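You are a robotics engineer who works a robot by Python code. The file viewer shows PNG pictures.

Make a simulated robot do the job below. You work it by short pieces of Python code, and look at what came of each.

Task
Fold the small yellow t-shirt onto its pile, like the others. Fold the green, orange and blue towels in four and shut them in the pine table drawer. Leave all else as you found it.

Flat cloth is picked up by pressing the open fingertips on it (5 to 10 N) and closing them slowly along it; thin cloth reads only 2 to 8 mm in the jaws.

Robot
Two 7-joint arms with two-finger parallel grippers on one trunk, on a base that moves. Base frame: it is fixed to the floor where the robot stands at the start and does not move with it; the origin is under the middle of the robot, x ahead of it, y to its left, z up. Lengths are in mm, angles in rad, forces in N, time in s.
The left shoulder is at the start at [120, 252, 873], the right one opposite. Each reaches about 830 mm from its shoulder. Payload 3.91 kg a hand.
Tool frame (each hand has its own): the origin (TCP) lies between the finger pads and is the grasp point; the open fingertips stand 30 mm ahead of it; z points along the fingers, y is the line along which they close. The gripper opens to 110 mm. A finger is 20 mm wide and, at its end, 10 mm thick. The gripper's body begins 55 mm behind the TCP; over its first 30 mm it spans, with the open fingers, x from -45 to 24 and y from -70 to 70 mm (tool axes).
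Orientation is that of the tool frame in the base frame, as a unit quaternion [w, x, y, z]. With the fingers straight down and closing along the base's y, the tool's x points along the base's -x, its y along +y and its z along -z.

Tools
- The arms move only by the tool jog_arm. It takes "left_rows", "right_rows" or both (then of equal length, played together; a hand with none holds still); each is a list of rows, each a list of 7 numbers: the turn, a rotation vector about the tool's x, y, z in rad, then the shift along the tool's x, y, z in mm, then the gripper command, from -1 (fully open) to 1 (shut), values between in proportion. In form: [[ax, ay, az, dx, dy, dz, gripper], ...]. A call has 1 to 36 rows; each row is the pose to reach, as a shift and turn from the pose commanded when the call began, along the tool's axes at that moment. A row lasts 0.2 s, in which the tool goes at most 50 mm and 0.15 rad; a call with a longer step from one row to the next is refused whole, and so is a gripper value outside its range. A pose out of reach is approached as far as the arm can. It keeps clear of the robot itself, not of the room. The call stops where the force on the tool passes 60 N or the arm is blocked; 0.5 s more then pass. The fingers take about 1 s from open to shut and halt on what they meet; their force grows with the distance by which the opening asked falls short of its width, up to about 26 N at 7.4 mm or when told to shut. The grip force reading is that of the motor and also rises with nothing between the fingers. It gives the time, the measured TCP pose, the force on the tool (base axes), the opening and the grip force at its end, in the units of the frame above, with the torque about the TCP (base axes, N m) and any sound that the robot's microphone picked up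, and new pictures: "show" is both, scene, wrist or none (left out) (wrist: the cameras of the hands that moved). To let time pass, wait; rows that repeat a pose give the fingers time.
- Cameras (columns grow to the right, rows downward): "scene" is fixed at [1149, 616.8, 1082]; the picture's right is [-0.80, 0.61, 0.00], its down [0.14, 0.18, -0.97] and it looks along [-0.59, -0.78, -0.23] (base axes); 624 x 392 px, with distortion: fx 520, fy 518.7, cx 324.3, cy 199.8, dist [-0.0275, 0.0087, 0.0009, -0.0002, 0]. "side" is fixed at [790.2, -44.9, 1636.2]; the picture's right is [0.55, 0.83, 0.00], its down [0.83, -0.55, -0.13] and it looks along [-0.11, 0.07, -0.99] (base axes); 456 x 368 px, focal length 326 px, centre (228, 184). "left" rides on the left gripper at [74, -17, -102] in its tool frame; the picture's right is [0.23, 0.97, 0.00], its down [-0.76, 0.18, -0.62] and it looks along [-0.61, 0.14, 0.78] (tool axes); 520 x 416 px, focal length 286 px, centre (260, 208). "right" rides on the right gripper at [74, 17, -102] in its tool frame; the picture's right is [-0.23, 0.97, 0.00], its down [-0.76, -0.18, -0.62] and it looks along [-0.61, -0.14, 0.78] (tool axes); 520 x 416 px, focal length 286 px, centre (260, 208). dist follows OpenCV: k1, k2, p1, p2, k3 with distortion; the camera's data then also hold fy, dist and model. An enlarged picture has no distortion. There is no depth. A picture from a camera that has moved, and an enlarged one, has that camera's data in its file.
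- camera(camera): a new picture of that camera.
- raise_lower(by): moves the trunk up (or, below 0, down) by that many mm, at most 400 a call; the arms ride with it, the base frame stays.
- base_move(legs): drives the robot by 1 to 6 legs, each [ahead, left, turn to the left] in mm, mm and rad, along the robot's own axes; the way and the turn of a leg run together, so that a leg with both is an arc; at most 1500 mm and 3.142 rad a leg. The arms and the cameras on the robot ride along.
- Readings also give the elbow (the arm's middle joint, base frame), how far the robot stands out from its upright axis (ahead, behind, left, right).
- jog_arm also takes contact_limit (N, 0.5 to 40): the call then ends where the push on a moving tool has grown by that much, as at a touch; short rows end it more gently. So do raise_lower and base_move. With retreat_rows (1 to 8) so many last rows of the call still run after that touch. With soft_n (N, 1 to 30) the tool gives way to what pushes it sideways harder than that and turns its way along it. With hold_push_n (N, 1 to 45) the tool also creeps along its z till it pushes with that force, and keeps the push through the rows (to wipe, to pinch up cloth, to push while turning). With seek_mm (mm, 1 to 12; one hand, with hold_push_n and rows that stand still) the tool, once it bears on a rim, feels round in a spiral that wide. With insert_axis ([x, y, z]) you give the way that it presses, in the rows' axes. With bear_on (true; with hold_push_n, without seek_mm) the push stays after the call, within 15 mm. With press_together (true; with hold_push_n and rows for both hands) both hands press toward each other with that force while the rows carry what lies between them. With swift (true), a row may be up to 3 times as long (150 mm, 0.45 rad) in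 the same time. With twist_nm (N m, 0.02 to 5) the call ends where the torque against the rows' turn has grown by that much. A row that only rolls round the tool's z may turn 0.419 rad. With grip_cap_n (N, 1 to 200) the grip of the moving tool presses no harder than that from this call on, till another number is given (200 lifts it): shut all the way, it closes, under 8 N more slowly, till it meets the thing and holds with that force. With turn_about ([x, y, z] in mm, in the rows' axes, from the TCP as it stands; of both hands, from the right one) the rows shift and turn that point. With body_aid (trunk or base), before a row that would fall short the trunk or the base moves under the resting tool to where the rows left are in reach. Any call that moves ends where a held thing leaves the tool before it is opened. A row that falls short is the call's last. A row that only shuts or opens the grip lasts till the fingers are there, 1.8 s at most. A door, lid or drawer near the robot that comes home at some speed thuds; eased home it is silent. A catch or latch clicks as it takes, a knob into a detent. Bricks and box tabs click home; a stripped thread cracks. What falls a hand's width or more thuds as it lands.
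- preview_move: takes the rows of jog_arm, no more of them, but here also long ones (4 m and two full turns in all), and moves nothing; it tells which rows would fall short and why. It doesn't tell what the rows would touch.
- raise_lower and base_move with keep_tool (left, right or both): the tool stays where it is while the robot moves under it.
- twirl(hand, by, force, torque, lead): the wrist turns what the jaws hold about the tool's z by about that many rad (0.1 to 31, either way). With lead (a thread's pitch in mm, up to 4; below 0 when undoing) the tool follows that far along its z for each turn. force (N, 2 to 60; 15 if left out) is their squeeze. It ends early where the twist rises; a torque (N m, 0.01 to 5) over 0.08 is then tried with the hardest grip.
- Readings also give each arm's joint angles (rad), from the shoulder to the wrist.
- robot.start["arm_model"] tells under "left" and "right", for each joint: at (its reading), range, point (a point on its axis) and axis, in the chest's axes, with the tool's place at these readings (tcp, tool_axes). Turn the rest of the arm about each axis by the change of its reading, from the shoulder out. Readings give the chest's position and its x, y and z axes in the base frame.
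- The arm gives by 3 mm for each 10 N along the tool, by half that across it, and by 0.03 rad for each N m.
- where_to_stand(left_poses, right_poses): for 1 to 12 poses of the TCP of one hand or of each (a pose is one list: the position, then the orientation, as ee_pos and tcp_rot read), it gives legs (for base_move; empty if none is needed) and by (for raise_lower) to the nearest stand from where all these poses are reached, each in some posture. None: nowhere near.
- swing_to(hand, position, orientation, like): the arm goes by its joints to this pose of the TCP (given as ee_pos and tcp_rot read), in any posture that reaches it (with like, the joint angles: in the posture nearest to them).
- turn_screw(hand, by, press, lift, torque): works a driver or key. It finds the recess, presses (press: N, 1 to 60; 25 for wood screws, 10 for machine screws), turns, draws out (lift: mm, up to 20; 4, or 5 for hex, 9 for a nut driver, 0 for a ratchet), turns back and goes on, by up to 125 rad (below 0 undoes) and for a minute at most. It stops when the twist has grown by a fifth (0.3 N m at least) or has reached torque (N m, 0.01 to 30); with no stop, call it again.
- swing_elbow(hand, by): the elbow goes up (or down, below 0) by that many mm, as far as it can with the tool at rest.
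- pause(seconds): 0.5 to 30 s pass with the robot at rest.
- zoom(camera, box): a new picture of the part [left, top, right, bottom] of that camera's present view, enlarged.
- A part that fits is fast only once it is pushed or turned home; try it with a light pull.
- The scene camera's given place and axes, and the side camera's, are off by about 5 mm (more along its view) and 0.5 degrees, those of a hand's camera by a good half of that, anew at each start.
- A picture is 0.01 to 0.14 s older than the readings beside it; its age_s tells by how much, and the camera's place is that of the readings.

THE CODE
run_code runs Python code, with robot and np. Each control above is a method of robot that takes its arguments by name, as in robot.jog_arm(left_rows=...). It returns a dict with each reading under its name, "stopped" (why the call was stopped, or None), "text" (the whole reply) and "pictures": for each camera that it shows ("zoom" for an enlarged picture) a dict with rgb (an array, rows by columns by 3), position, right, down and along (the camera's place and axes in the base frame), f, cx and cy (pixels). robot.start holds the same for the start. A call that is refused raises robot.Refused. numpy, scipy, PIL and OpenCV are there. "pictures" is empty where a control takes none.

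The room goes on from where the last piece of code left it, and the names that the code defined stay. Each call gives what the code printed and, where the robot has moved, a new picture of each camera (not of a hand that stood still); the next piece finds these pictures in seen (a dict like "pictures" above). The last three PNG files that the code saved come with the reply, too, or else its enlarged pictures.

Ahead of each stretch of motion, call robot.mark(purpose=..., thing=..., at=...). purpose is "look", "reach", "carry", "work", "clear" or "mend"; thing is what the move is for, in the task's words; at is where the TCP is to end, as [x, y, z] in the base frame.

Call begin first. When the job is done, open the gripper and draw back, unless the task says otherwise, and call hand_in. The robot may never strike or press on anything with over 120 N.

Request:
begin()

```text
The code runs in /workdir/runs/start0.
t: 0.0
left_ee_pos: [478.1, 219.2, 984.3]
left_tcp_rot: [0.0, 0.003, 1.0, 0.002]
left_ft_force: [0.0, 0.0, 0.0]
left_ft_torque: [0.0, 0.0, 0.0]
left_grip_width: 110.0
left_finger_force: 0.0
left_joint angles: [2.934, 0.731, -1.459, 1.693, -1.007, 2.007, -2.032]
left_elbow: [335.9, 452.1, 1031.0]
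right_ee_pos: [440.3, -204.7, 936.3]
right_tcp_rot: [0.002, 0.003, 1.0, -0.002]
right_ft_force: [0.0, 0.0, 0.0]
right_ft_torque: [0.0, 0.0, 0.0]
right_grip_width: 110.0
right_finger_force: 0.0
right_joint angles: [2.855, 0.796, -1.408, 1.944, -0.995, 1.916, -1.854]
right_elbow: [335.1, -469.2, 1008.1]
trunk travel left (down, up): [-139.0, 376.0]
robot x, y, heading: [-2.9, -1.8, -0.001]
stands out: [530.0, 320.0, 520.0, 540.0]
chest position: [105.1, -0.0, 886.5]
chest axes: [[0.7353, 0.0, -0.6777], [0.0, 1.0, 0.0], [0.6777, 0.0, 0.7353]]
at 0 s; pictures: scene, right, left, side
```

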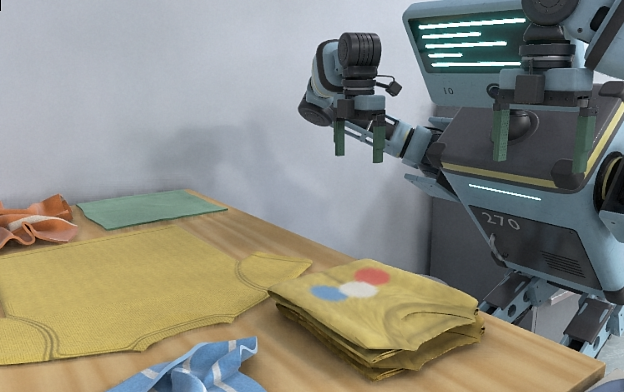

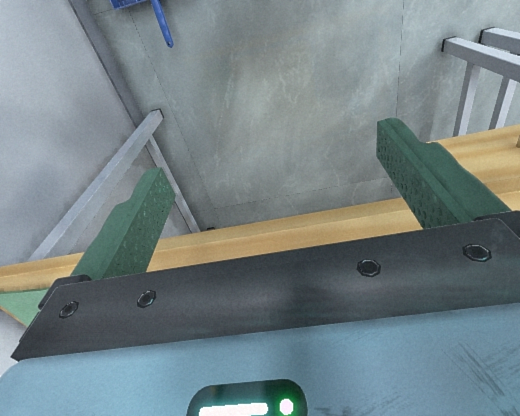

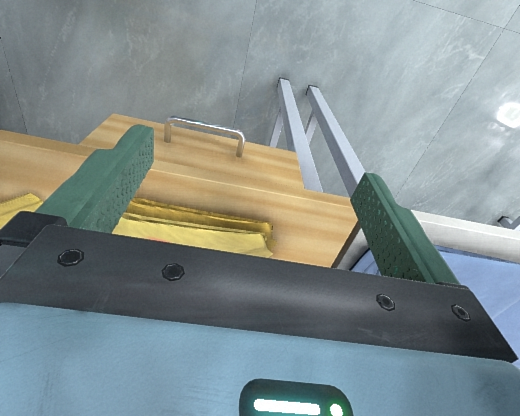

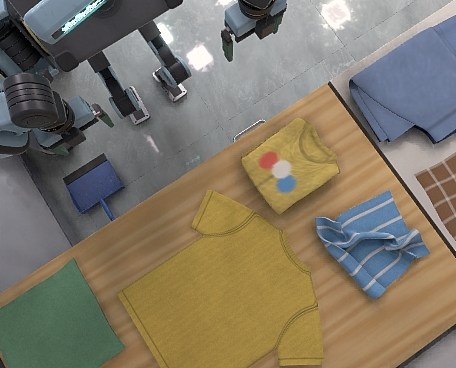

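```python
from PIL import Image
import json
print(robot.start.keys())
for k,v in robot.start['pictures'].items():
    print(k,{a:(b if a!='rgb' else b.shape) for a,b in v.items()})
print(robot.start['arm_model'])
def save(p,name,scale=1):
    im=Image.fromarray(p['rgb'].astype(np.uint8))
    if scale!=1: im=im.resize((int(im.width*scale),int(im.height*scale)),Image.LANCZOS)
    im.save(name)
save(robot.start['pictures']['side'],'side.png',3)
save(robot.start['pictures']['scene'],'scene.png',2.5)
```

```text
dict_keys(['stopped', 'text', 't', 'left_ee_pos', 'left_tcp_rot', 'left_ft_force', 'left_ft_torque', 'left_grip_width', 'left_finger_force', 'left_joint angles', 'left_elbow', 'right_ee_pos', 'right_tcp_rot', 'right_ft_force', 'right_ft_torque', 'right_grip_width', 'right_finger_force', 'right_joint angles', 'right_elbow', 'trunk travel left (down, up)', 'robot x, y, heading', 'stands out', 'chest position', 'chest axes', 'pictures', 'arm_model'])
scene {'position': array([1149. ,  616.8, 1082. ]), 'right': array([-0.7961,  0.6052,  0.    ]), 'down': array([ 0.1362,  0.1791, -0.9744]), 'along': array([-0.5897, -0.7757, -0.225 ]), 'f': 520.0, 'cx': 324.3, 'cy': 199.8, 'fy': 518.7, 'dist': array([-0.0275,  0.0087,  0.0009, -0.0002,  0.    ]), 'model': 'radial', 'age_s': 0.097, 'rgb': (392, 624, 3)}
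right {'position': array([ 365.4, -187.4, 1038.7]), 'right': array([ 0.2318,  0.9728, -0.0019]), 'down': array([ 0.7585, -0.1795,  0.6265]), 'along': array([ 0.6091, -0.1467, -0.7794]), 'f': 286.2, 'cx': 260.0, 'cy': 208.0, 'age_s': 0.11, 'rgb': (416, 520, 3)}
left {'position': array([ 404.3,  201.6, 1087.2]), 'right': array([-0.2214,  0.9751,  0.0035]), 'down': array([0.7625, 0.1708, 0.624 ]), 'along': array([ 0.6079,  0.1409, -0.7814]), 'f': 286.2, 'cx': 260.0, 'cy': 208.0, 'age_s': 0.097, 'rgb': (416, 520, 3)}
side {'position': array([ 790.2,  -44.9, 1636.2]), 'right': array([0.5502, 0.835 , 0.    ]), 'down': array([ 0.8277, -0.5454, -0.1319]), 'along': array([-0.1102,  0.0726, -0.9913]), 'f': 325.7, 'cx': 228.0, 'cy': 184.0, 'age_s': 0.102, 'rgb': (368, 456, 3)}
{'left': {'at': [2.93355, 0.73059, -1.45822, 1.69245, -1.00723, 2.00678, -2.03244], 'range': [[-1.15192, 2.96706], [-0.40143, 2.56563], [-2.56563, 2.56563], [0.03491, 2.51327], [-2.86234, 2.86234], [-2.00713, 2.00713], [-3.00197, 3.00197]], 'point': [[20.0, 182.0, 0.0], [20.0, 252.0, 0.0], [35.4, 318.6, 72.8], [72.0, 451.9, 262.7], [77.5, 388.9, 343.7], [79.2, 218.6, 464.6], [116.5, 218.7, 424.1]], 'axis': [[0.0, -1.0, 0.0], [-0.9784, 0.0, 0.2065], [-0.1538, -0.6674, -0.7287], [0.9877, -0.0836, -0.1318], [-0.0082, 0.8155, -0.5787], [0.6595, 0.4394, 0.6099], [-0.6779, -0.003, 0.7351]], 'slides': [False, False, False, False, False, False, False], 'tcp': [208.0, 219.1, 324.9], 'tool_axes': [[-0.7351, 0.0067, -0.6779], [0.0029, 1.0, 0.0067], [0.6779, 0.003, -0.7351]]}, 'right': {'at': [2.85518, 0.79604, -1.40813, 1.94395, -0.99397, 1.91567, -1.85424], 'range': [[-1.15192, 2.96706], [-0.40143, 2.56563], [-2.56563, 2.56563], [0.03491, 2.51327], [-2.86234, 2.86234], [-2.00713, 2.00713], [-3.00197, 3.00197]], 'point':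 [[20.0, -182.0, 0.0], [20.0, -252.0, 0.0], [39.7, -323.3, 67.0], [87.1, -469.1, 245.0], [90.0, -392.7, 313.7], [83.5, -204.0, 403.1], [120.9, -204.2, 362.8]], 'axis': [[0.0, -1.0, 0.0], [0.9593, 0.0, -0.2825], [0.1976, -0.7145, 0.6711], [-0.9793, -0.1134, 0.1677], [-0.0313, 0.9033, 0.4278], [-0.7017, 0.2849, -0.653], [0.6805, -0.0037, -0.7328]], 'slides': [False, False, False, False, False, False, False], 'tcp': [212.7, -204.7, 263.9], 'tool_axes': [[-0.7328, 0.0056, -0.6805], [0.0066, 1.0, 0.0011], [0.6805, -0.0037, -0.7328]]}}
at 0 s; pictures: side.png, scene.png
```

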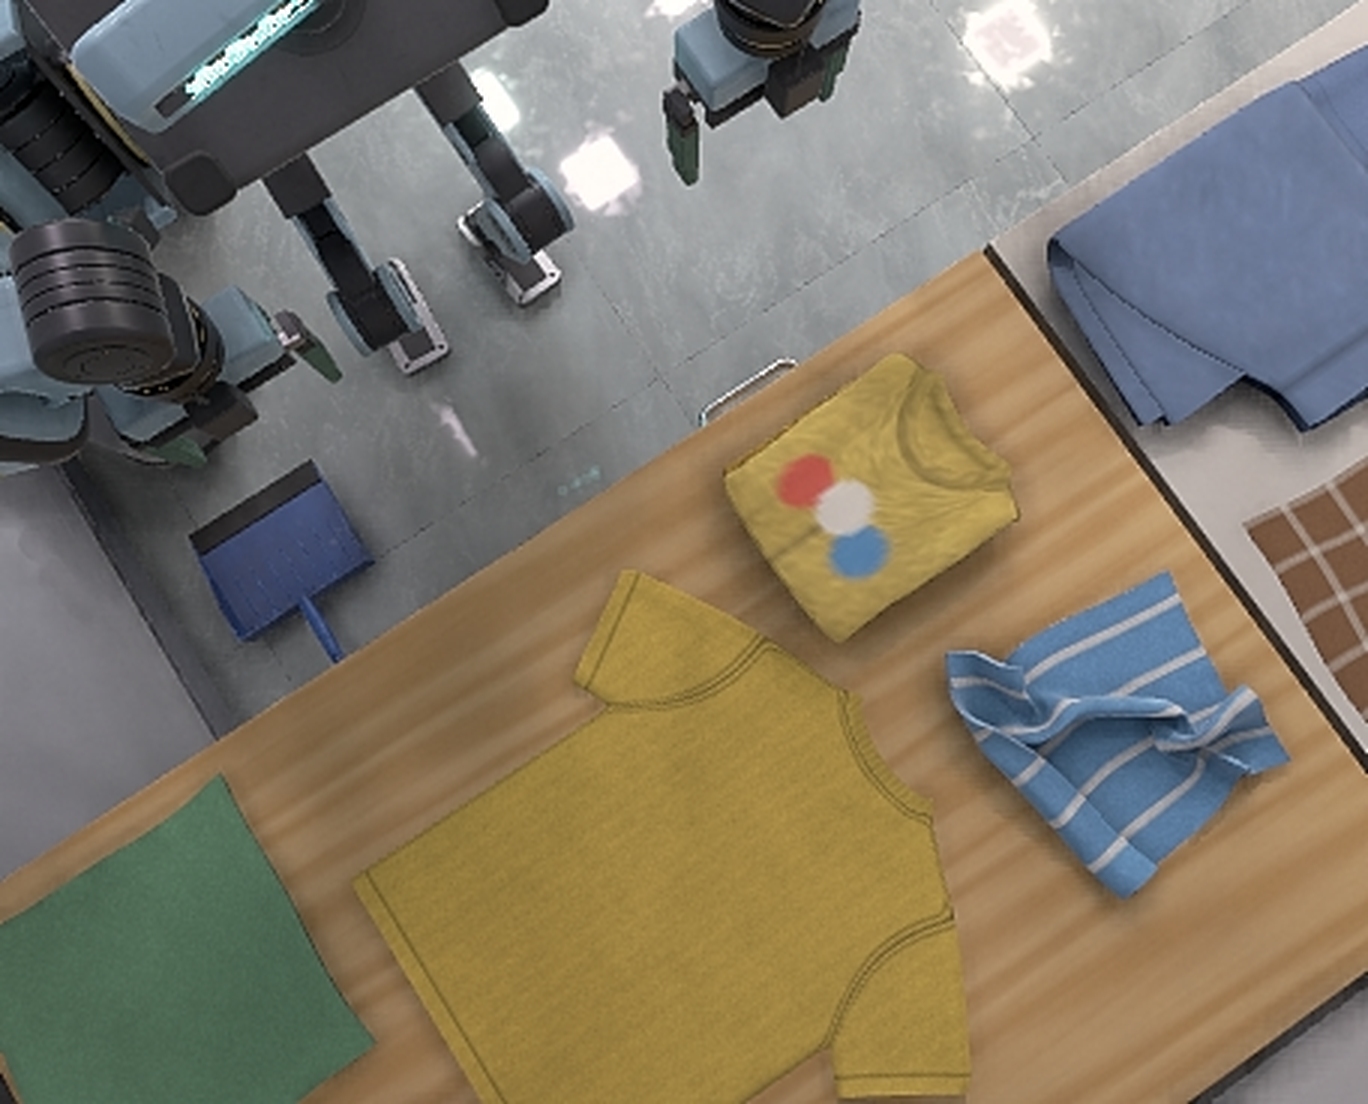

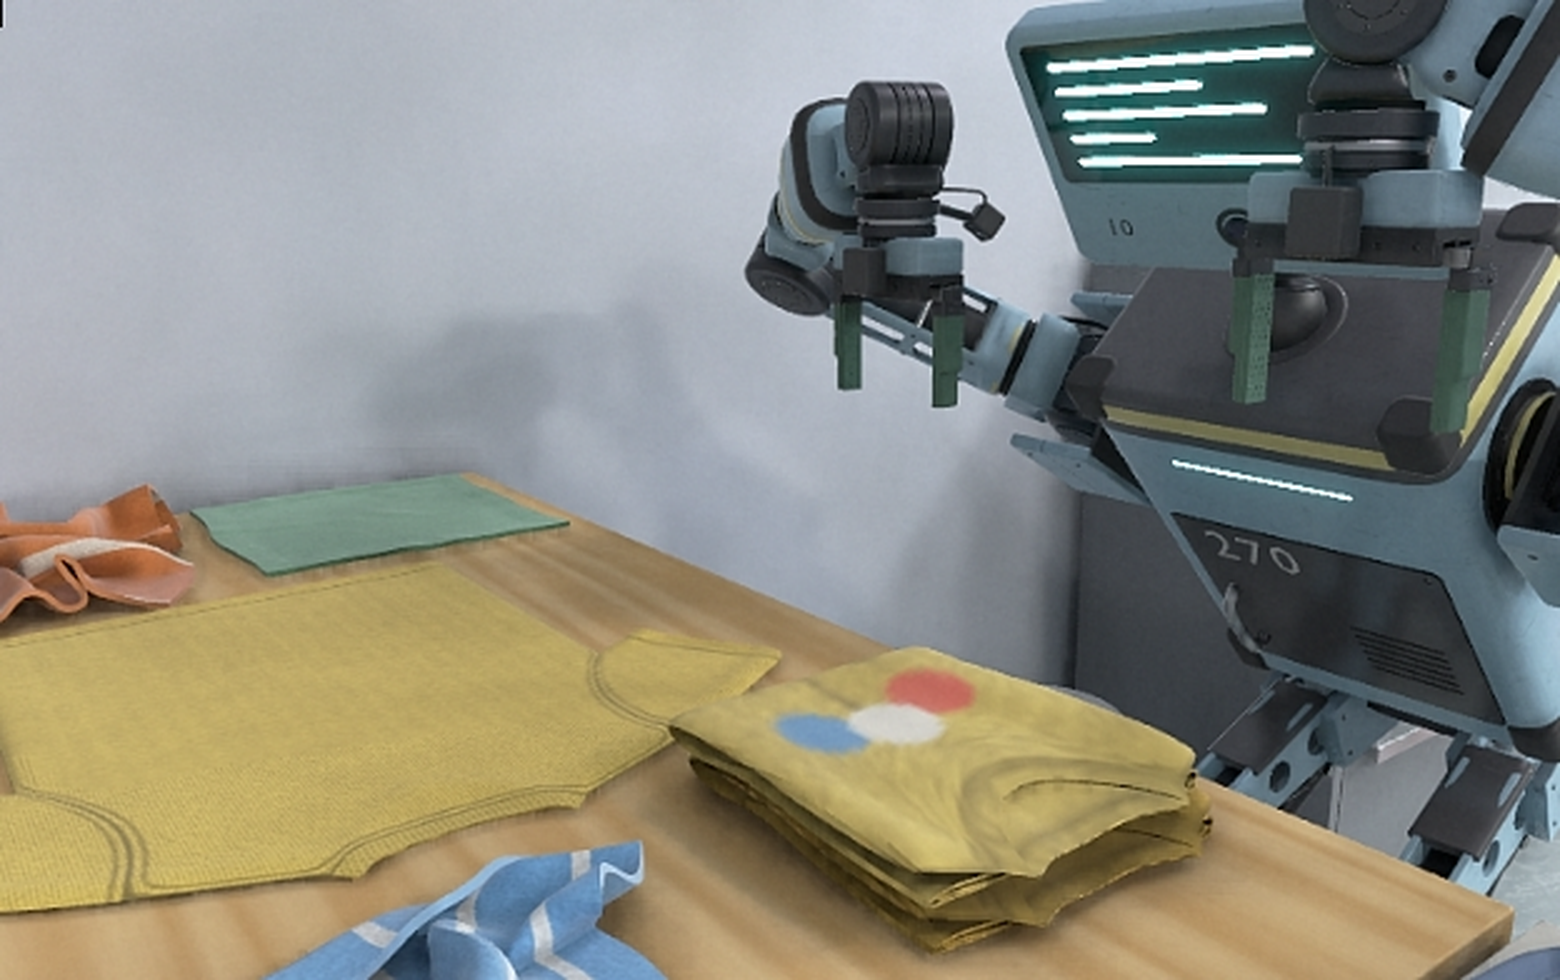

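```python
import cv2
from scipy.spatial.transform import Rotation as Rot
def ray(p,u,v):
    f=p['f']; fy=p.get('fy',f)
    if 'dist' in p and p['dist'] is not None:
        K=np.array([[f,0,p['cx']],[0,fy,p['cy']],[0,0,1.]])
        x,y=cv2.undistortPoints(np.array([[[u,v]]],float),K,np.array(p['dist'],float))[0,0]
    else:
        x=(u-p['cx'])/f; y=(v-p['cy'])/fy
    d=x*np.array(p['right'])+y*np.array(p['down'])+np.array(p['along'])
    return np.array(p['position'],float), d/np.linalg.norm(d)
def onz(p,u,v,z):
    o,d=ray(p,u,v); return o+d*(z-o[2])/d[2]
def tri(*obs):
    A=np.zeros((3,3)); b=np.zeros(3); rs=[]
    for p,u,v in obs:
        o,d=ray(p,u,v); M=np.eye(3)-np.outer(d,d); A+=M; b+=M@o; rs.append((o,M))
    X=np.linalg.solve(A,b)
    return X.round(1),[round(float(np.linalg.norm(M@(X-o))),1) for o,M in rs]
def proj(p,X):
    X=np.atleast_2d(np.array(X,float))-p['position']
    x=X@p['right']/(X@p['along']); y=X@p['down']/(X@p['along'])
    if 'dist' in p and p['dist'] is not None:
        k1,k2,p1,p2,k3=p['dist']; r2=x*x+y*y
        s=1+k1*r2+k2*r2*r2+k3*r2**3
        x,y=x*s+2*p1*x*y+p2*(r2+2*x*x), y*s+p1*(r2+2*y*y)+2*p2*x*y
    return np.stack([x*p['f']+p['cx'],y*p.get('fy',p['f'])+p['cy']],1)
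S0=robot.start['pictures']
sd,sc=S0['side'],S0['scene']
pairs={'tablecorner':((987/3,247/3),(1513/2.5,905/2.5)),
'green near-left':((221/3,773/3),(570/2.5,522/2.5)),
'green far-left':((375/3,1043/3),(268/2.5,575/2.5)),
'hem near':((355/3,878/3),(440/2.5,563/2.5)),
'sleeve tip':((623/3,570/3),(781/2.5,653/2.5)),
'sleeve low':((575/3,682/3),(640/2.5,630/2.5)),
'neck near':((850/3,692/3),(582/2.5,806/2.5)),
'neck far':((932/3,802/3),(355/2.5,877/2.5)),
'red':((805/3,480/3),(930/2.5,690/2.5)),
'white':((845/3,507/3),(896/2.5,723/2.5)),
'blue':((859/3,552/3),(822/2.5,733/2.5)),
}
for k,(a,b) in pairs.items(): print(k,tri((sd,*a),(sc,*b)))
r=robot.zoom(camera='side',box=[230,100,350,220]); Z1=r['pictures']['zoom']; print(Z1['rgb'].shape, Z1['f'],Z1['cx'],Z1['cy'])
r=robot.zoom(camera='scene',box=[250,240,500,392]); Z2=r['pictures']['zoom']
r=robot.zoom(camera='side',box=[305,180,435,310]); Z3=r['pictures']['zoom']
```

```text
tablecorner (array([613.2, 403. , 790.3]), [1.3, 1.3])
green near-left (array([ 639.5, -409.5,  801.5]), [0.6, 0.6])
green far-left (array([ 896.3, -415.3,  796. ]), [1.5, 1.5])
hem near (array([ 776.5, -362.2,  797.4]), [2.1, 2.1])
sleeve tip (array([679.4, -35.3, 793.3]), [1.4, 1.4])
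sleeve low (array([ 736.7, -121. ,  797.8]), [2.7, 2.7])
neck near (array([876.6,  69.7, 785. ]), [0.6, 0.6])
neck far (array([991.6,  74.8, 786.4]), [1.4, 1.4])
red (array([704. , 134.4, 826.2]), [1.4, 1.4])
white (array([741.5, 150.3, 822.2]), [1.3, 1.3])
blue (array([779.6, 138.2, 822.5]), [1.2, 1.2])
(368, 456, 3) 998.7 37.9 257.6
at 0 s; pictures: 002_zoom.png, 003_zoom.png, 004_zoom.png
```

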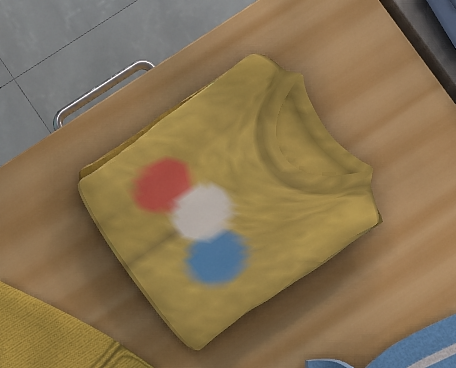

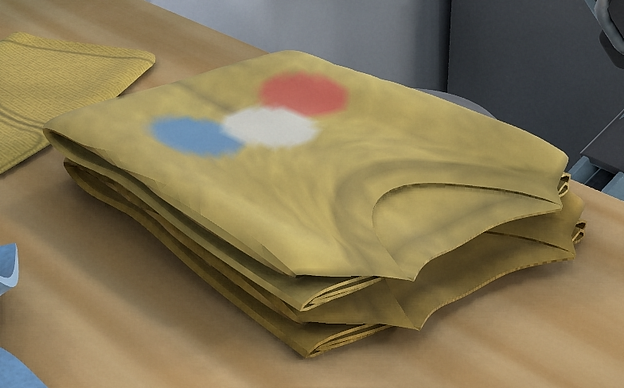

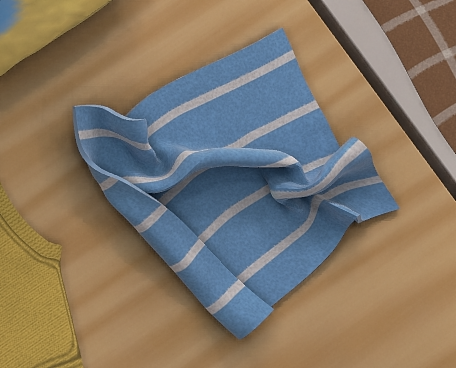

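```python
def ortho(p,z,xr,yr,s=1.0,grid=50,name=None):
    # picture: up = +x (away from robot), left = +y
    W=int((yr[1]-yr[0])*s); H=int((xr[1]-xr[0])*s)
    jj,ii=np.meshgrid(np.arange(W),np.arange(H))
    X=np.stack([xr[1]-ii/s, yr[1]-jj/s, np.full(ii.shape,z,float)],-1).reshape(-1,3)
    uv=proj(p,X).reshape(H,W,2).astype(np.float32)
    behind=((X-p['position'])@p['along']<10).reshape(H,W)
    uv[behind]=-1000
    im=cv2.remap(np.ascontiguousarray(p['rgb']).astype(np.uint8),uv[...,0]-0.5,uv[...,1]-0.5,cv2.INTER_CUBIC)
    if grid:
        ov=im.copy()
        for x in range(int(np.ceil(xr[0]/grid))*grid,int(xr[1])+1,grid):
            i=int((xr[1]-x)*s); cv2.line(ov,(0,i),(W,i),(255,255,255),1)
        for y in range(int(np.ceil(yr[0]/grid))*grid,int(yr[1])+1,grid):
            j=int((yr[1]-y)*s); cv2.line(ov,(j,0),(j,H),(255,255,255),1)
        im=cv2.addWeighted(im,0.75,ov,0.25,0)
        for x in range(int(np.ceil(xr[0]/grid))*grid,int(xr[1])+1,grid):
            i=int((xr[1]-x)*s); cv2.putText(im,str(x),(2,i-2),0,0.4,(255,0,0),1)
        for y in range(int(np.ceil(yr[0]/grid))*grid,int(yr[1])+1,grid):
            j=int((yr[1]-y)*s); cv2.putText(im,str(y),(j+2,H-4),0,0.4,(255,0,0),1)
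    if name: Image.fromarray(im).save(name)
    return im
ortho(sd,790,(500,1350),(-800,650),1.0,name='o_side.png')
ortho(sc,790,(500,1350),(-800,650),1.0,name='o_scene.png')
Zo=robot.zoom(camera='scene',box=[0,170,130,260])['pictures']['zoom']; save(Zo,'zo.png',2)
```

```text
at 0 s; pictures: o_side.png, o_scene.png, zo.png
```

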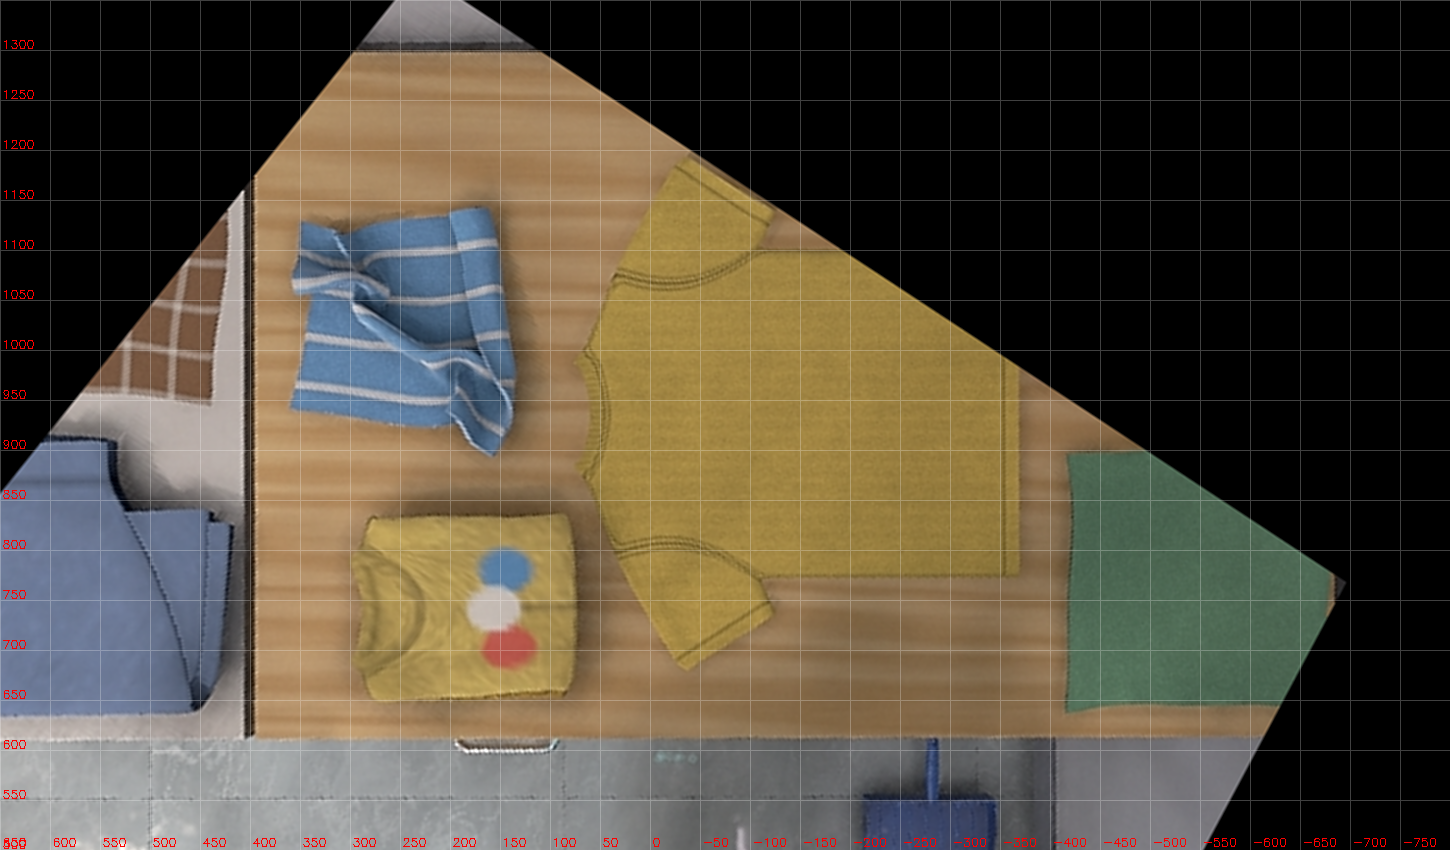

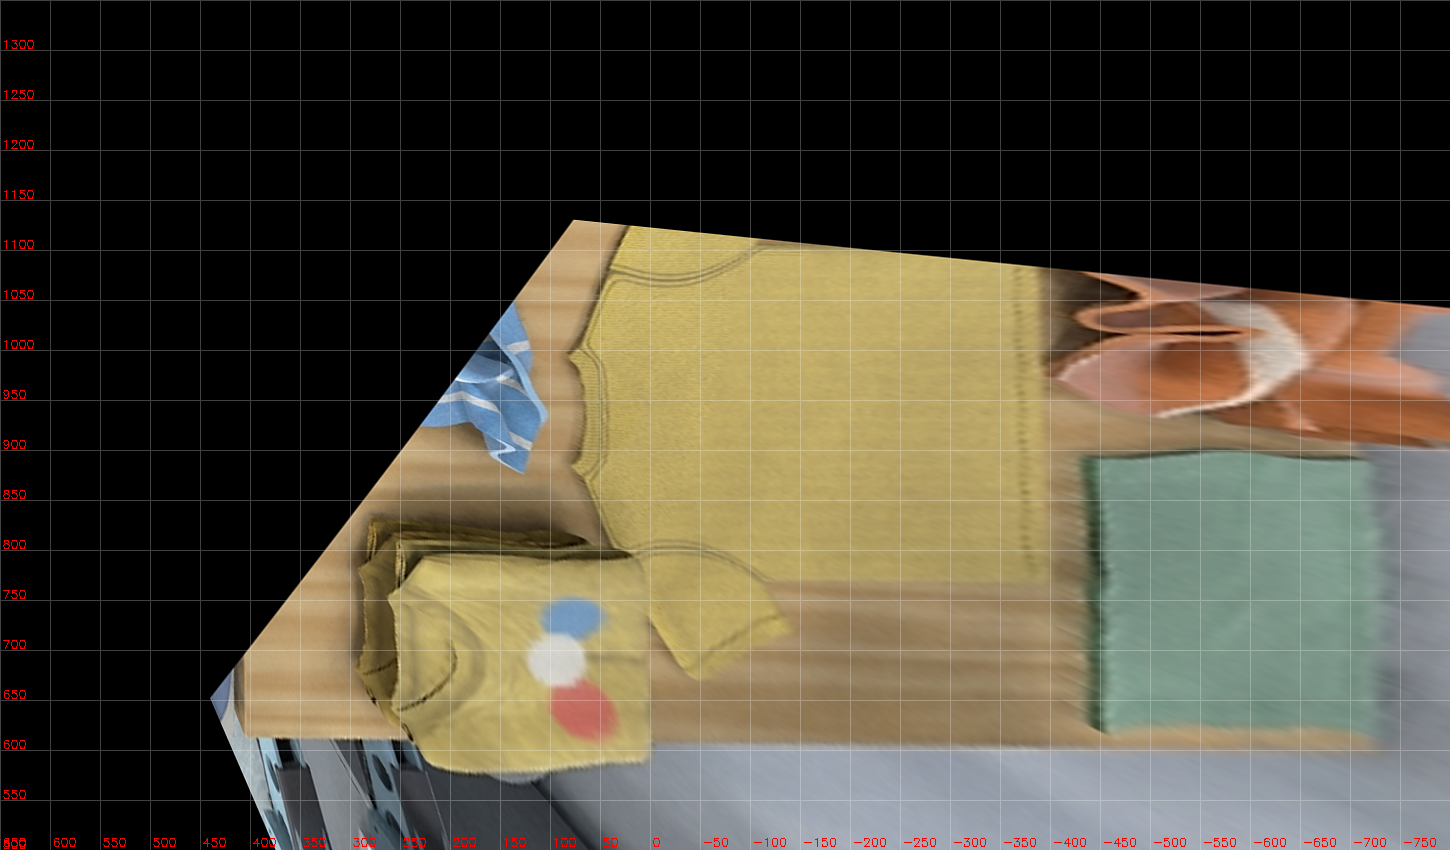

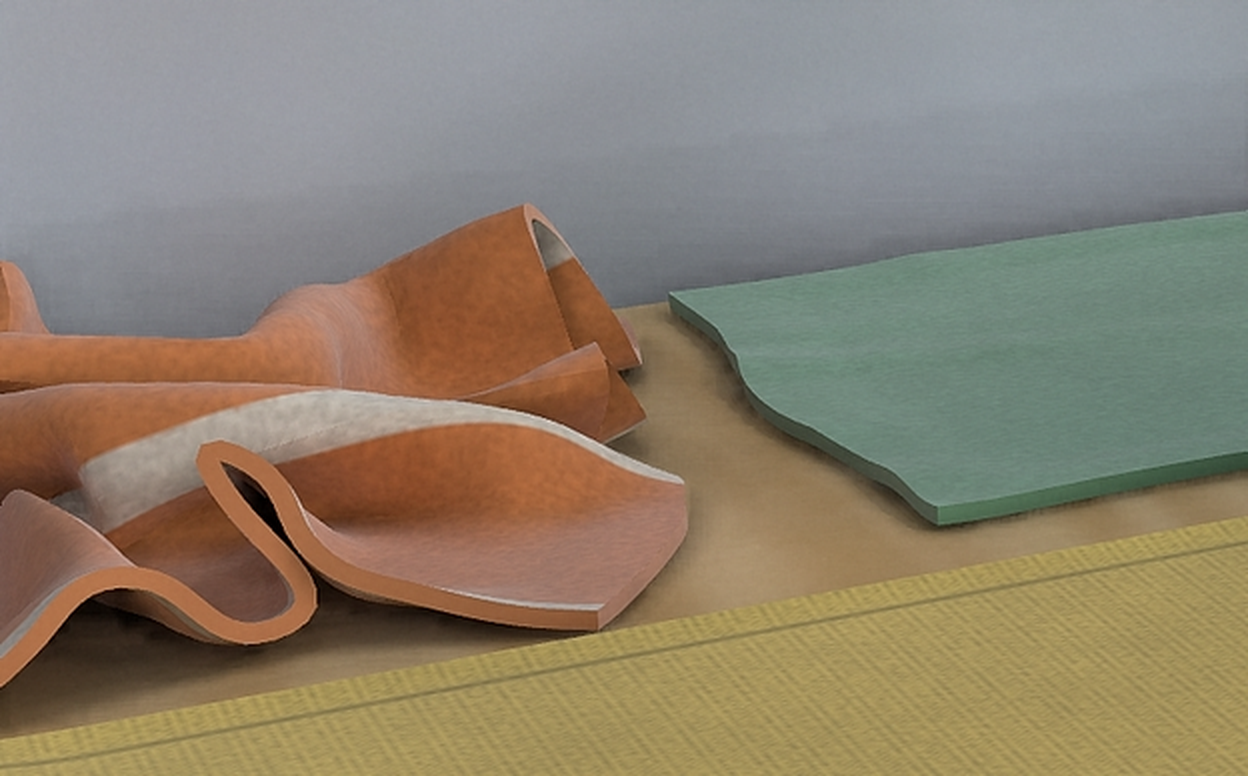

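```python
print('r bumper',tri((sd,205/3,185/3),(sc,1090/2.5,385/2.5)))
print('l bumper',tri((sd,520/3,5/3),(sc,1415/2.5,435/2.5)))
print('head r low',tri((sd,150/3,130/3),(sc,1085/2.5,260/2.5)))
print('head r top',tri((sd,75/3,50/3),(sc,1008/2.5,40/2.5)))
L0=S0['left'];R0=S0['right']
save(L0,'l0.png',2.5); save(R0,'r0.png',2.5)
for n,uv in {'dust a':(190,540),'dust b':(312,460),'dust c':(375,565),'dust d':(240,640),'handle':(340,660),'foot r':(430,362),'foot l':(545,295),'wall':(218,740)}.items():
    print(n,onz(sd,uv[0]/3,uv[1]/3,0).round())
qd=[0,0,1,0]
def P(x,y,z,q=qd): return [x,y,z]+list(q)
for x in (900,1000,1100,1150,1200):
    r=robot.where_to_stand(left_poses=[P(x,0,820)],right_poses=[P(min(x,1100),-340,820)])
    print(x,r['text'])
```

```text
r bumper (array([ 263.9, -143.4,  921.9]), [2.5, 2.5])
l bumper (array([260.3, 148.8, 915.6]), [8.1, 8.1])
head r low (array([ 287.8, -137.8, 1030.9]), [5.0, 5.0])
head r top (array([ 386.8, -126.1, 1206.3]), [5.4, 5.4])
dust a [ 131. -612.    0.]
dust b [ 126. -369.    0.]
dust c [ 340. -372.    0.]
dust d [ 324. -625.    0.]
handle [ 445. -503.    0.]
foot r [  88. -110.    0.]
foot l [ 95. 121.   0.]
wall [ 447. -738.    0.]
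900 legs: [[375.0, 0.0, 0.0]]
by: 0.0
1000 legs: [[450.0, -75.0, 0.0]]
by: 100.0
1100 legs: [[525.0, -75.0, 0.0]]
by: 100.0
1150 legs: [[600.0, -150.0, 0.0]]
by: 300.0
1200 legs: [[600.0, -150.0, 0.0]]
by: 300.0
at 0 s; pictures: scene, side, l0.png, r0.png
```

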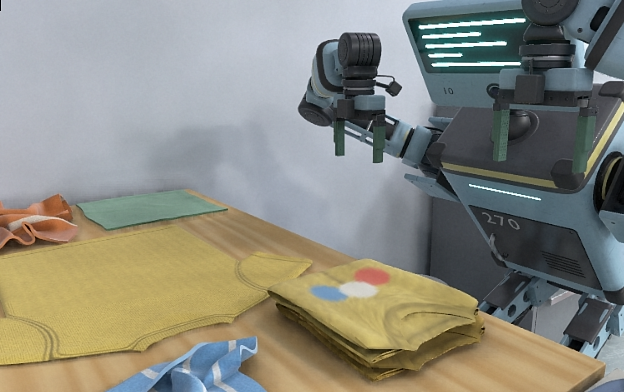

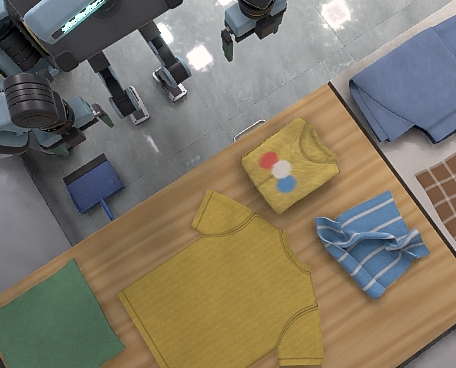

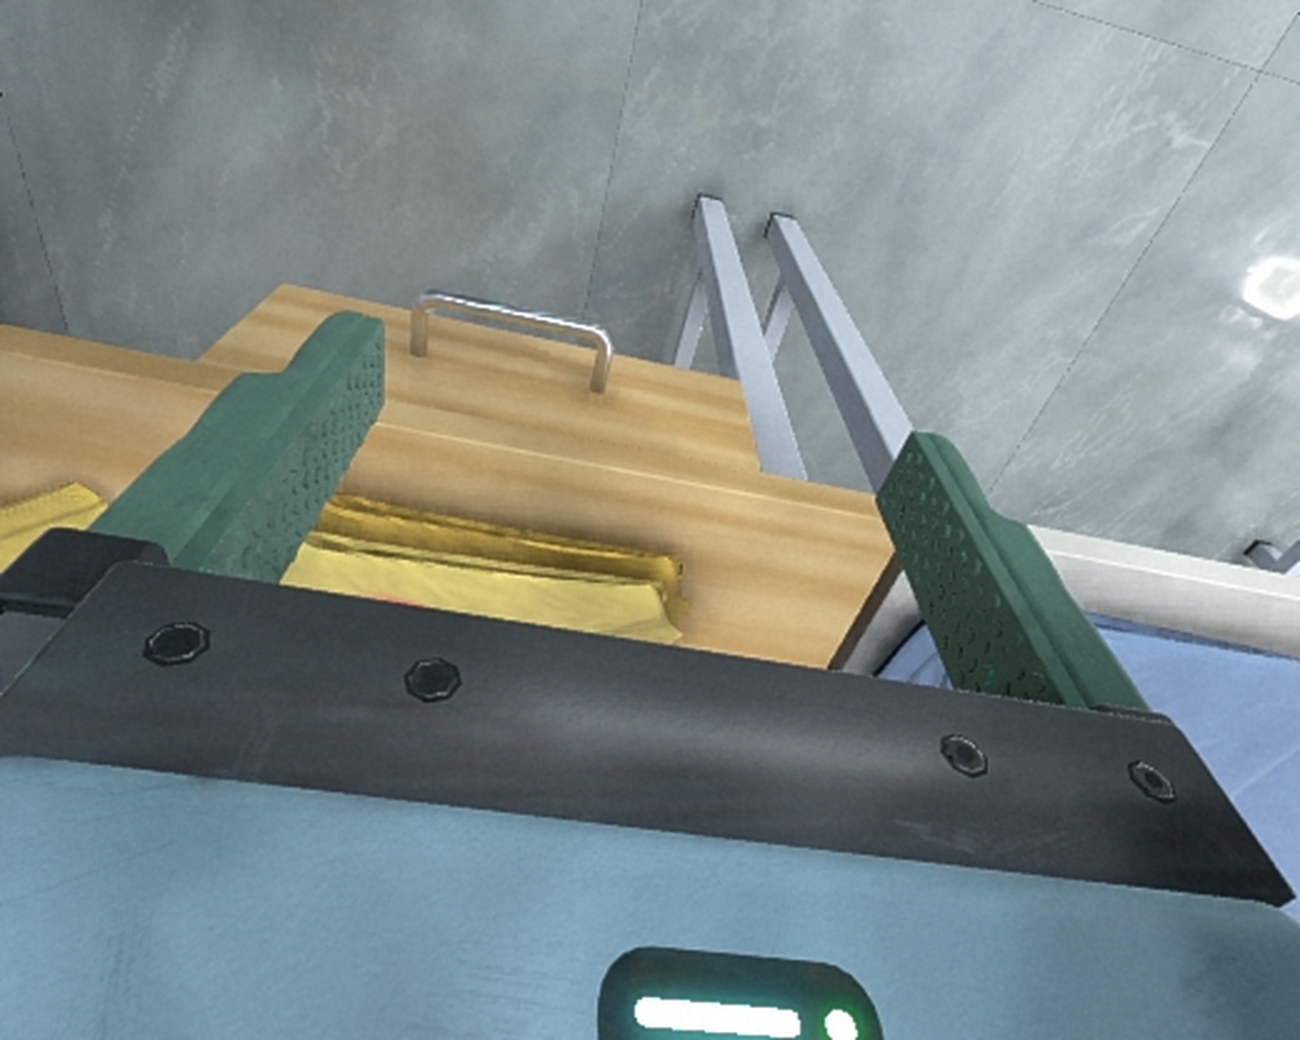

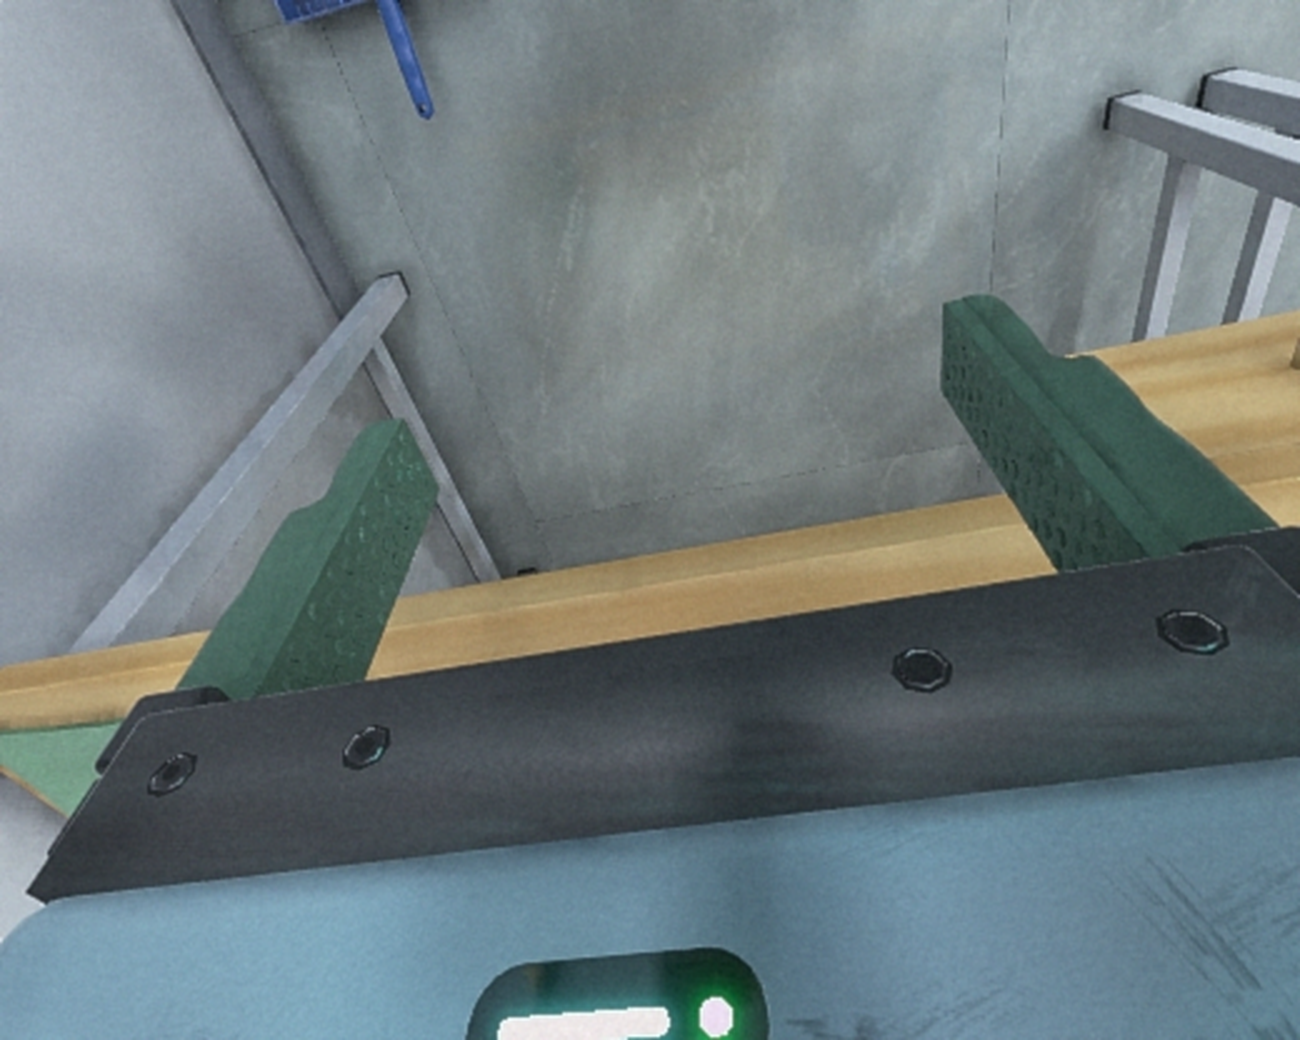

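```python
import time
def onax(p,u,v,ax,val):
    o,d=ray(p,u,v); return (o+d*(val-o[ax])/d[ax]).round(1)
print('handle R bend',tri((L0,425/2.5,298/2.5),(sd,703/3,412/3)))
print('handle L bend',tri((L0,603/2.5,335/2.5),(sd,788/3,361/3)))
for x in (612,622,632):
    print(x,[ (n,onax(L0,u/2.5,v/2.5,0,x)) for n,(u,v) in {'post r':(418,352),'post l':(598,388),'front br':(284,284),'front bl':(740,380),'front r up':(197,359),'front l up':(761,470),'top edge':(600,462),'top under':(600,445)}.items()])
print('table edge in L',onz(L0,600/2.5,462/2.5,790), onz(L0,100/2.5,365/2.5,790))
print('legs',onz(L0,710/2.5,197/2.5,0),onz(R0,392/2.5,275/2.5,0),onz(R0,1120/2.5,95/2.5,0),'dust handle',onz(R0,428/2.5,115/2.5,10))
for n,(u,v,y) in {'chest bottom L':(1535,745,110),'chest bottom R':(1265,670,-110),'panel top R':(1172,515,-120),'panel top L':(1440,572,120),'hip R':(1320,690,-110),'hip L':(1480,760,110)}.items():
    print(n,onax(sc,u/2.5,v/2.5,1,y))
print('knee r',tri((sd,365/3,320/3),(R0,0,0))[0] if 0 else [onax(sd,372/3,325/3,1,-110),onax(sd,540/3,235/3,1,110)])

AM=robot.start['arm_model']
def fk_chest(h,q):
    m=AM[h]; R=np.eye(3); t=np.zeros(3); pts=[]; axs=[]
    for i in range(7):
        a=np.array(m['axis'][i]); a=a/np.linalg.norm(a); p=np.array(m['point'][i])
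        pts.append(R@p+t); axs.append(R@a)
        Ri=Rot.from_rotvec(a*(q[i]-m['at'][i])).as_matrix()
        t=R@(p-Ri@p)+t; R=R@Ri
    return R@np.array(m['tcp'])+t, R@np.array(m['tool_axes']).T, np.array(pts), np.array(axs)
def chest_of(r): return np.array(r['chest position'],float), np.array(r['chest axes'],float).T
c,C=chest_of(robot.start)
for h in ('left','right'):
    p,R,pts,_=fk_chest(h,robot.start[h+'_joint angles']); print(c+C@p,(C@R).round(2),(pts@C.T+c).round())
```

```text
handle R bend (array([579.8, 115.3, 699.6]), [0.7, 0.7])
handle L bend (array([581.8, 215.9, 694.4]), [0.7, 0.7])
612 [('post r', array([612. , 112.2, 701.8])), ('post l', array([612. , 218.2, 701.8])), ('front br', array([612. ,  18.4, 649.8])), ('front bl', array([612. , 312.5, 651.9])), ('front r up', array([612. ,  16.1, 754.3])), ('front l up', array([612. , 313.5, 758.1])), ('top edge', array([612. , 223.4, 779.4])), ('top under', array([612. , 222.6, 763.5]))]
622 [('post r', array([622. , 107.9, 683.2])), ('post l', array([622. , 219. , 683.3])), ('front br', array([622. ,   9.6, 628.8])), ('front bl', array([622. , 317.9, 630.9])), ('front r up', array([622. ,   7.2, 738.3])), ('front l up', array([622. , 318.9, 742.2])), ('top edge', array([622. , 224.4, 764.6])), ('top under', array([622. , 223.6, 747.9]))]
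632 [('post r', array([632. , 103.6, 664.7])), ('post l', array([632. , 219.7, 664.7])), ('front br', array([632. ,   0.8, 607.7])), ('front bl', array([632. , 323.2, 609.9])), ('front r up', array([632. ,  -1.8, 722.2])), ('front l up', array([632. , 324.2, 726.4])), ('top edge', array([632. , 225.5, 749.8])), ('top under', array([632. , 224.6, 732.3]))]
table edge in L [604.84153569 222.63880229 790.        ] [602.45313201  -7.14008225 790.        ]
legs [655.04397523 350.5065584    0.        ] [ 643.35718872 -643.37131218    0.        ] [645.46387251 352.26463614   0.        ] dust handle [ 463.27448961 -502.27188348   10.        ]
chest bottom L [-127.4  110.   563.5]
chest bottom R [   3.3 -110.   606.1]
panel top R [ 162.8 -120.   793.9]
panel top L [125.7 120.  787. ]
hip R [-106.4 -110.   557.8]
hip L [-12.4 110.  579.5]
knee r [array([ 327.8, -110. ,  707.2]), array([227.1, 110. , 474.6])]
[478.10707284 219.29062967 984.32939158] [[-1.    0.01 -0.  ]
 [ 0.01  1.    0.  ]
 [ 0.    0.   -1.  ]] [[ 120.  182.  873.]
 [ 120.  252.  873.]
 [ 180.  319.  916.]
 [ 336.  452. 1031.]
 [ 395.  389. 1087.]
 [ 478.  219. 1174.]
 [ 478.  219. 1119.]]
[ 440.49362054 -204.78821966  936.36735551] [[-1.    0.01  0.  ]
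 [ 0.01  1.   -0.  ]
 [-0.   -0.   -1.  ]] [[ 120. -182.  873.]
 [ 120. -252.  873.]
 [ 180. -323.  909.]
 [ 335. -469. 1008.]
 [ 384. -393. 1056.]
 [ 440. -204. 1126.]
 [ 440. -204. 1071.]]
at 0 s; pictures: none, as the robot has not moved
```

```python
from scipy.spatial.transform import Slerp
from scipy.optimize import least_squares
ST=dict(robot.start)
def upd(r):
    for k,v in r.items():
        if k not in('pictures','text'): ST[k]=v
    return r
def q2R(q): return Rot.from_quat([q[1],q[2],q[3],q[0]])
def R2q(R):
    x,y,z,w=R.as_quat(); return [w,x,y,z]
def ori(yaw=0,lean=(0,0)):
    """yaw deg: direction of the tool's x (camera side) in the base xy plane. lean (deg): fingers point toward +x, +y by that much."""
    a=np.radians(yaw); x=np.array([np.cos(a),np.sin(a),0]); z=np.array([0,0,-1.]); y=np.cross(z,x)
    R0=Rot.from_matrix(np.stack([x,y,z],1))
    l=np.radians(np.array(lean,float))
    return Rot.from_rotvec([l[1],-l[0],0])*R0
def cur(h): return np.array(ST[h+'_ee_pos'],float), q2R(ST[h+'_tcp_rot'])
def rel(p0,R0,p,R,g): return list((R0.inv()*R).as_rotvec())+list(R0.inv().apply(np.array(p,float)-p0))+[float(g)]
def G(w): return float(np.clip(1-2*w/110,-1,1))
print(ori(180).as_matrix().round(2), ori(180,(30,0)).as_matrix().round(2), ori(180,(0,30)).as_matrix().round(2))
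p0,R0_=cur('left')
for yaw in (-90,):
  for x in (600,650,700,750,800):
    r=robot.preview_move(left_rows=[rel(p0,R0_,[550,219,900],ori(yaw),-1),rel(p0,R0_,[x,219,820],ori(yaw),-1)])
    print(yaw,x,r['text'])
print(r.keys())
```

```text
[[-1.  0.  0.]
 [ 0.  1.  0.]
 [ 0.  0. -1.]] [[-0.87  0.    0.5 ]
 [ 0.    1.    0.  ]
 [-0.5   0.   -0.87]] [[-1.    0.    0.  ]
 [ 0.    0.87  0.5 ]
 [ 0.    0.5  -0.87]]
-90 600 every row is in reach
-90 650 every row is in reach
-90 700 every row is in reach
-90 750 left hand would fall short: row 2 (row 2: the arm is stretched; short by 4.0 mm and 0.0 rad; no clear posture reaches the last pose from here; it does with the base 100.0 mm ahead and 0.0 to the left; it does with the tool turned by [0.0, -0.262, 0.0] rad about the base axes; with body_aid the robot looks for a place from which the rows are in reach)
-90 800 left hand would fall short: row 2 (row 2: the arm is stretched; short by 60.0 mm and 0.0 rad; no clear posture reaches the last pose from here; it does with the base 100.0 mm ahead and 0.0 to the left; it does with the tool turned by [0.0, -0.524, 0.0] rad about the base axes; with body_aid the robot looks for a place from which the rows are in reach)
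dict_keys(['stopped', 'text', 'left hand would fall short', 'pictures'])
at 0 s; pictures: scene, side
```

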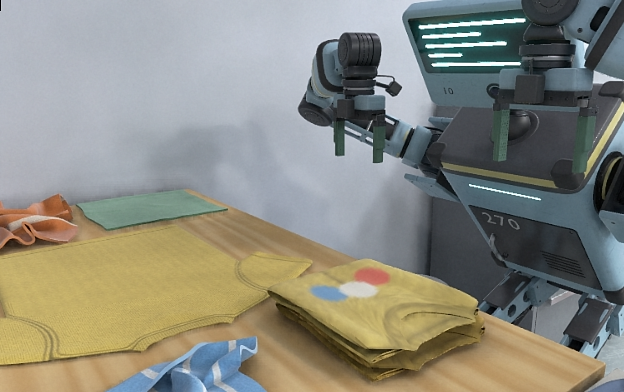

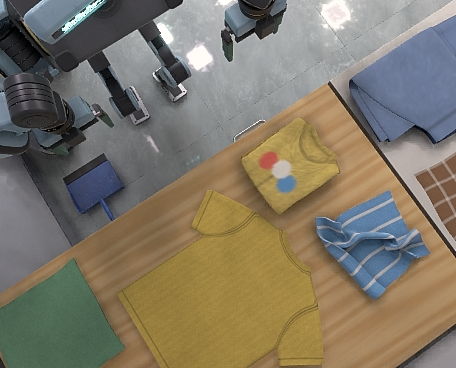

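```python
robot.mark(purpose='reach',thing='small yellow t-shirt',at=[478,219,1134])
r=upd(robot.raise_lower(by=150)); print(r['text'])
```

```text
t: 2.5
left_ee_pos: [479.1, 219.5, 1133.8]
left_tcp_rot: [0.0, 0.003, 1.0, 0.001]
left_ft_force: [-0.1, 0.4, -0.2]
left_ft_torque: [-0.06, -0.02, 0.01]
left_grip_width: 110.0
left_finger_force: 0.0
left_joint angles: [2.745, 0.679, -1.477, 1.569, -1.086, 2.007, -2.128]
left_elbow: [314.0, 438.0, 1181.8]
right_ee_pos: [440.8, -204.6, 1085.3]
right_tcp_rot: [0.002, 0.003, 1.0, -0.001]
right_ft_force: [-0.1, -0.1, 0.3]
right_ft_torque: [0.03, -0.02, 0.01]
right_grip_width: 110.0
right_finger_force: 0.0
right_joint angles: [2.546, 0.737, -1.274, 1.834, -1.122, 2.005, -1.894]
right_elbow: [326.0, -453.9, 1134.0]
trunk travel left (down, up): [-289.0, 226.0]
robot x, y, heading: [-2.8, -1.8, -0.001]
stands out: [530.0, 320.0, 510.0, 530.0]
chest position: [66.5, -0.1, 1039.3]
chest axes: [[0.8268, 0.0, -0.5625], [0.0, 1.0, 0.0], [0.5625, 0.0, 0.8268]]
at 2 s; pictures: scene, right, left, side
```

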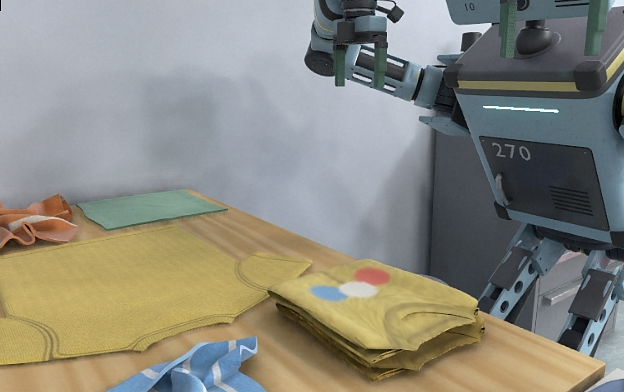

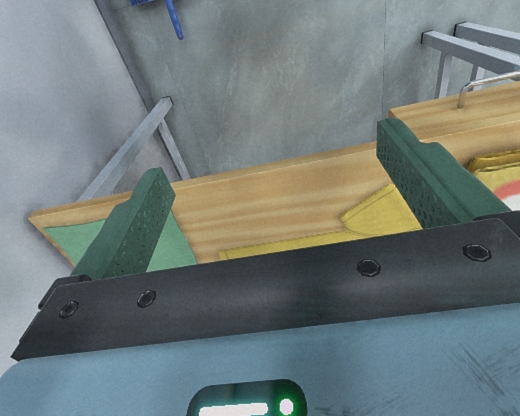

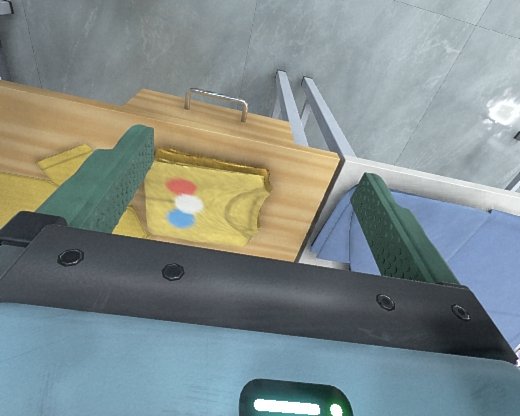

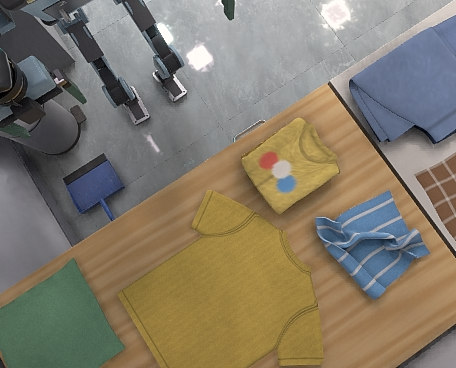

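```python
L1=seen['left'];R1=seen['right'];sd1=seen['side']
ZT=785
a=ortho(L1,ZT,(560,900),(-150,450),2,name='a.png'); b=ortho(R1,ZT,(560,900),(-720,100),1.6,name='b.png'); c_=ortho(sd1,ZT,(560,900),(-450,450),1.6,name='c.png')
```

```text
at 2 s; pictures: a.png, b.png, c.png
```

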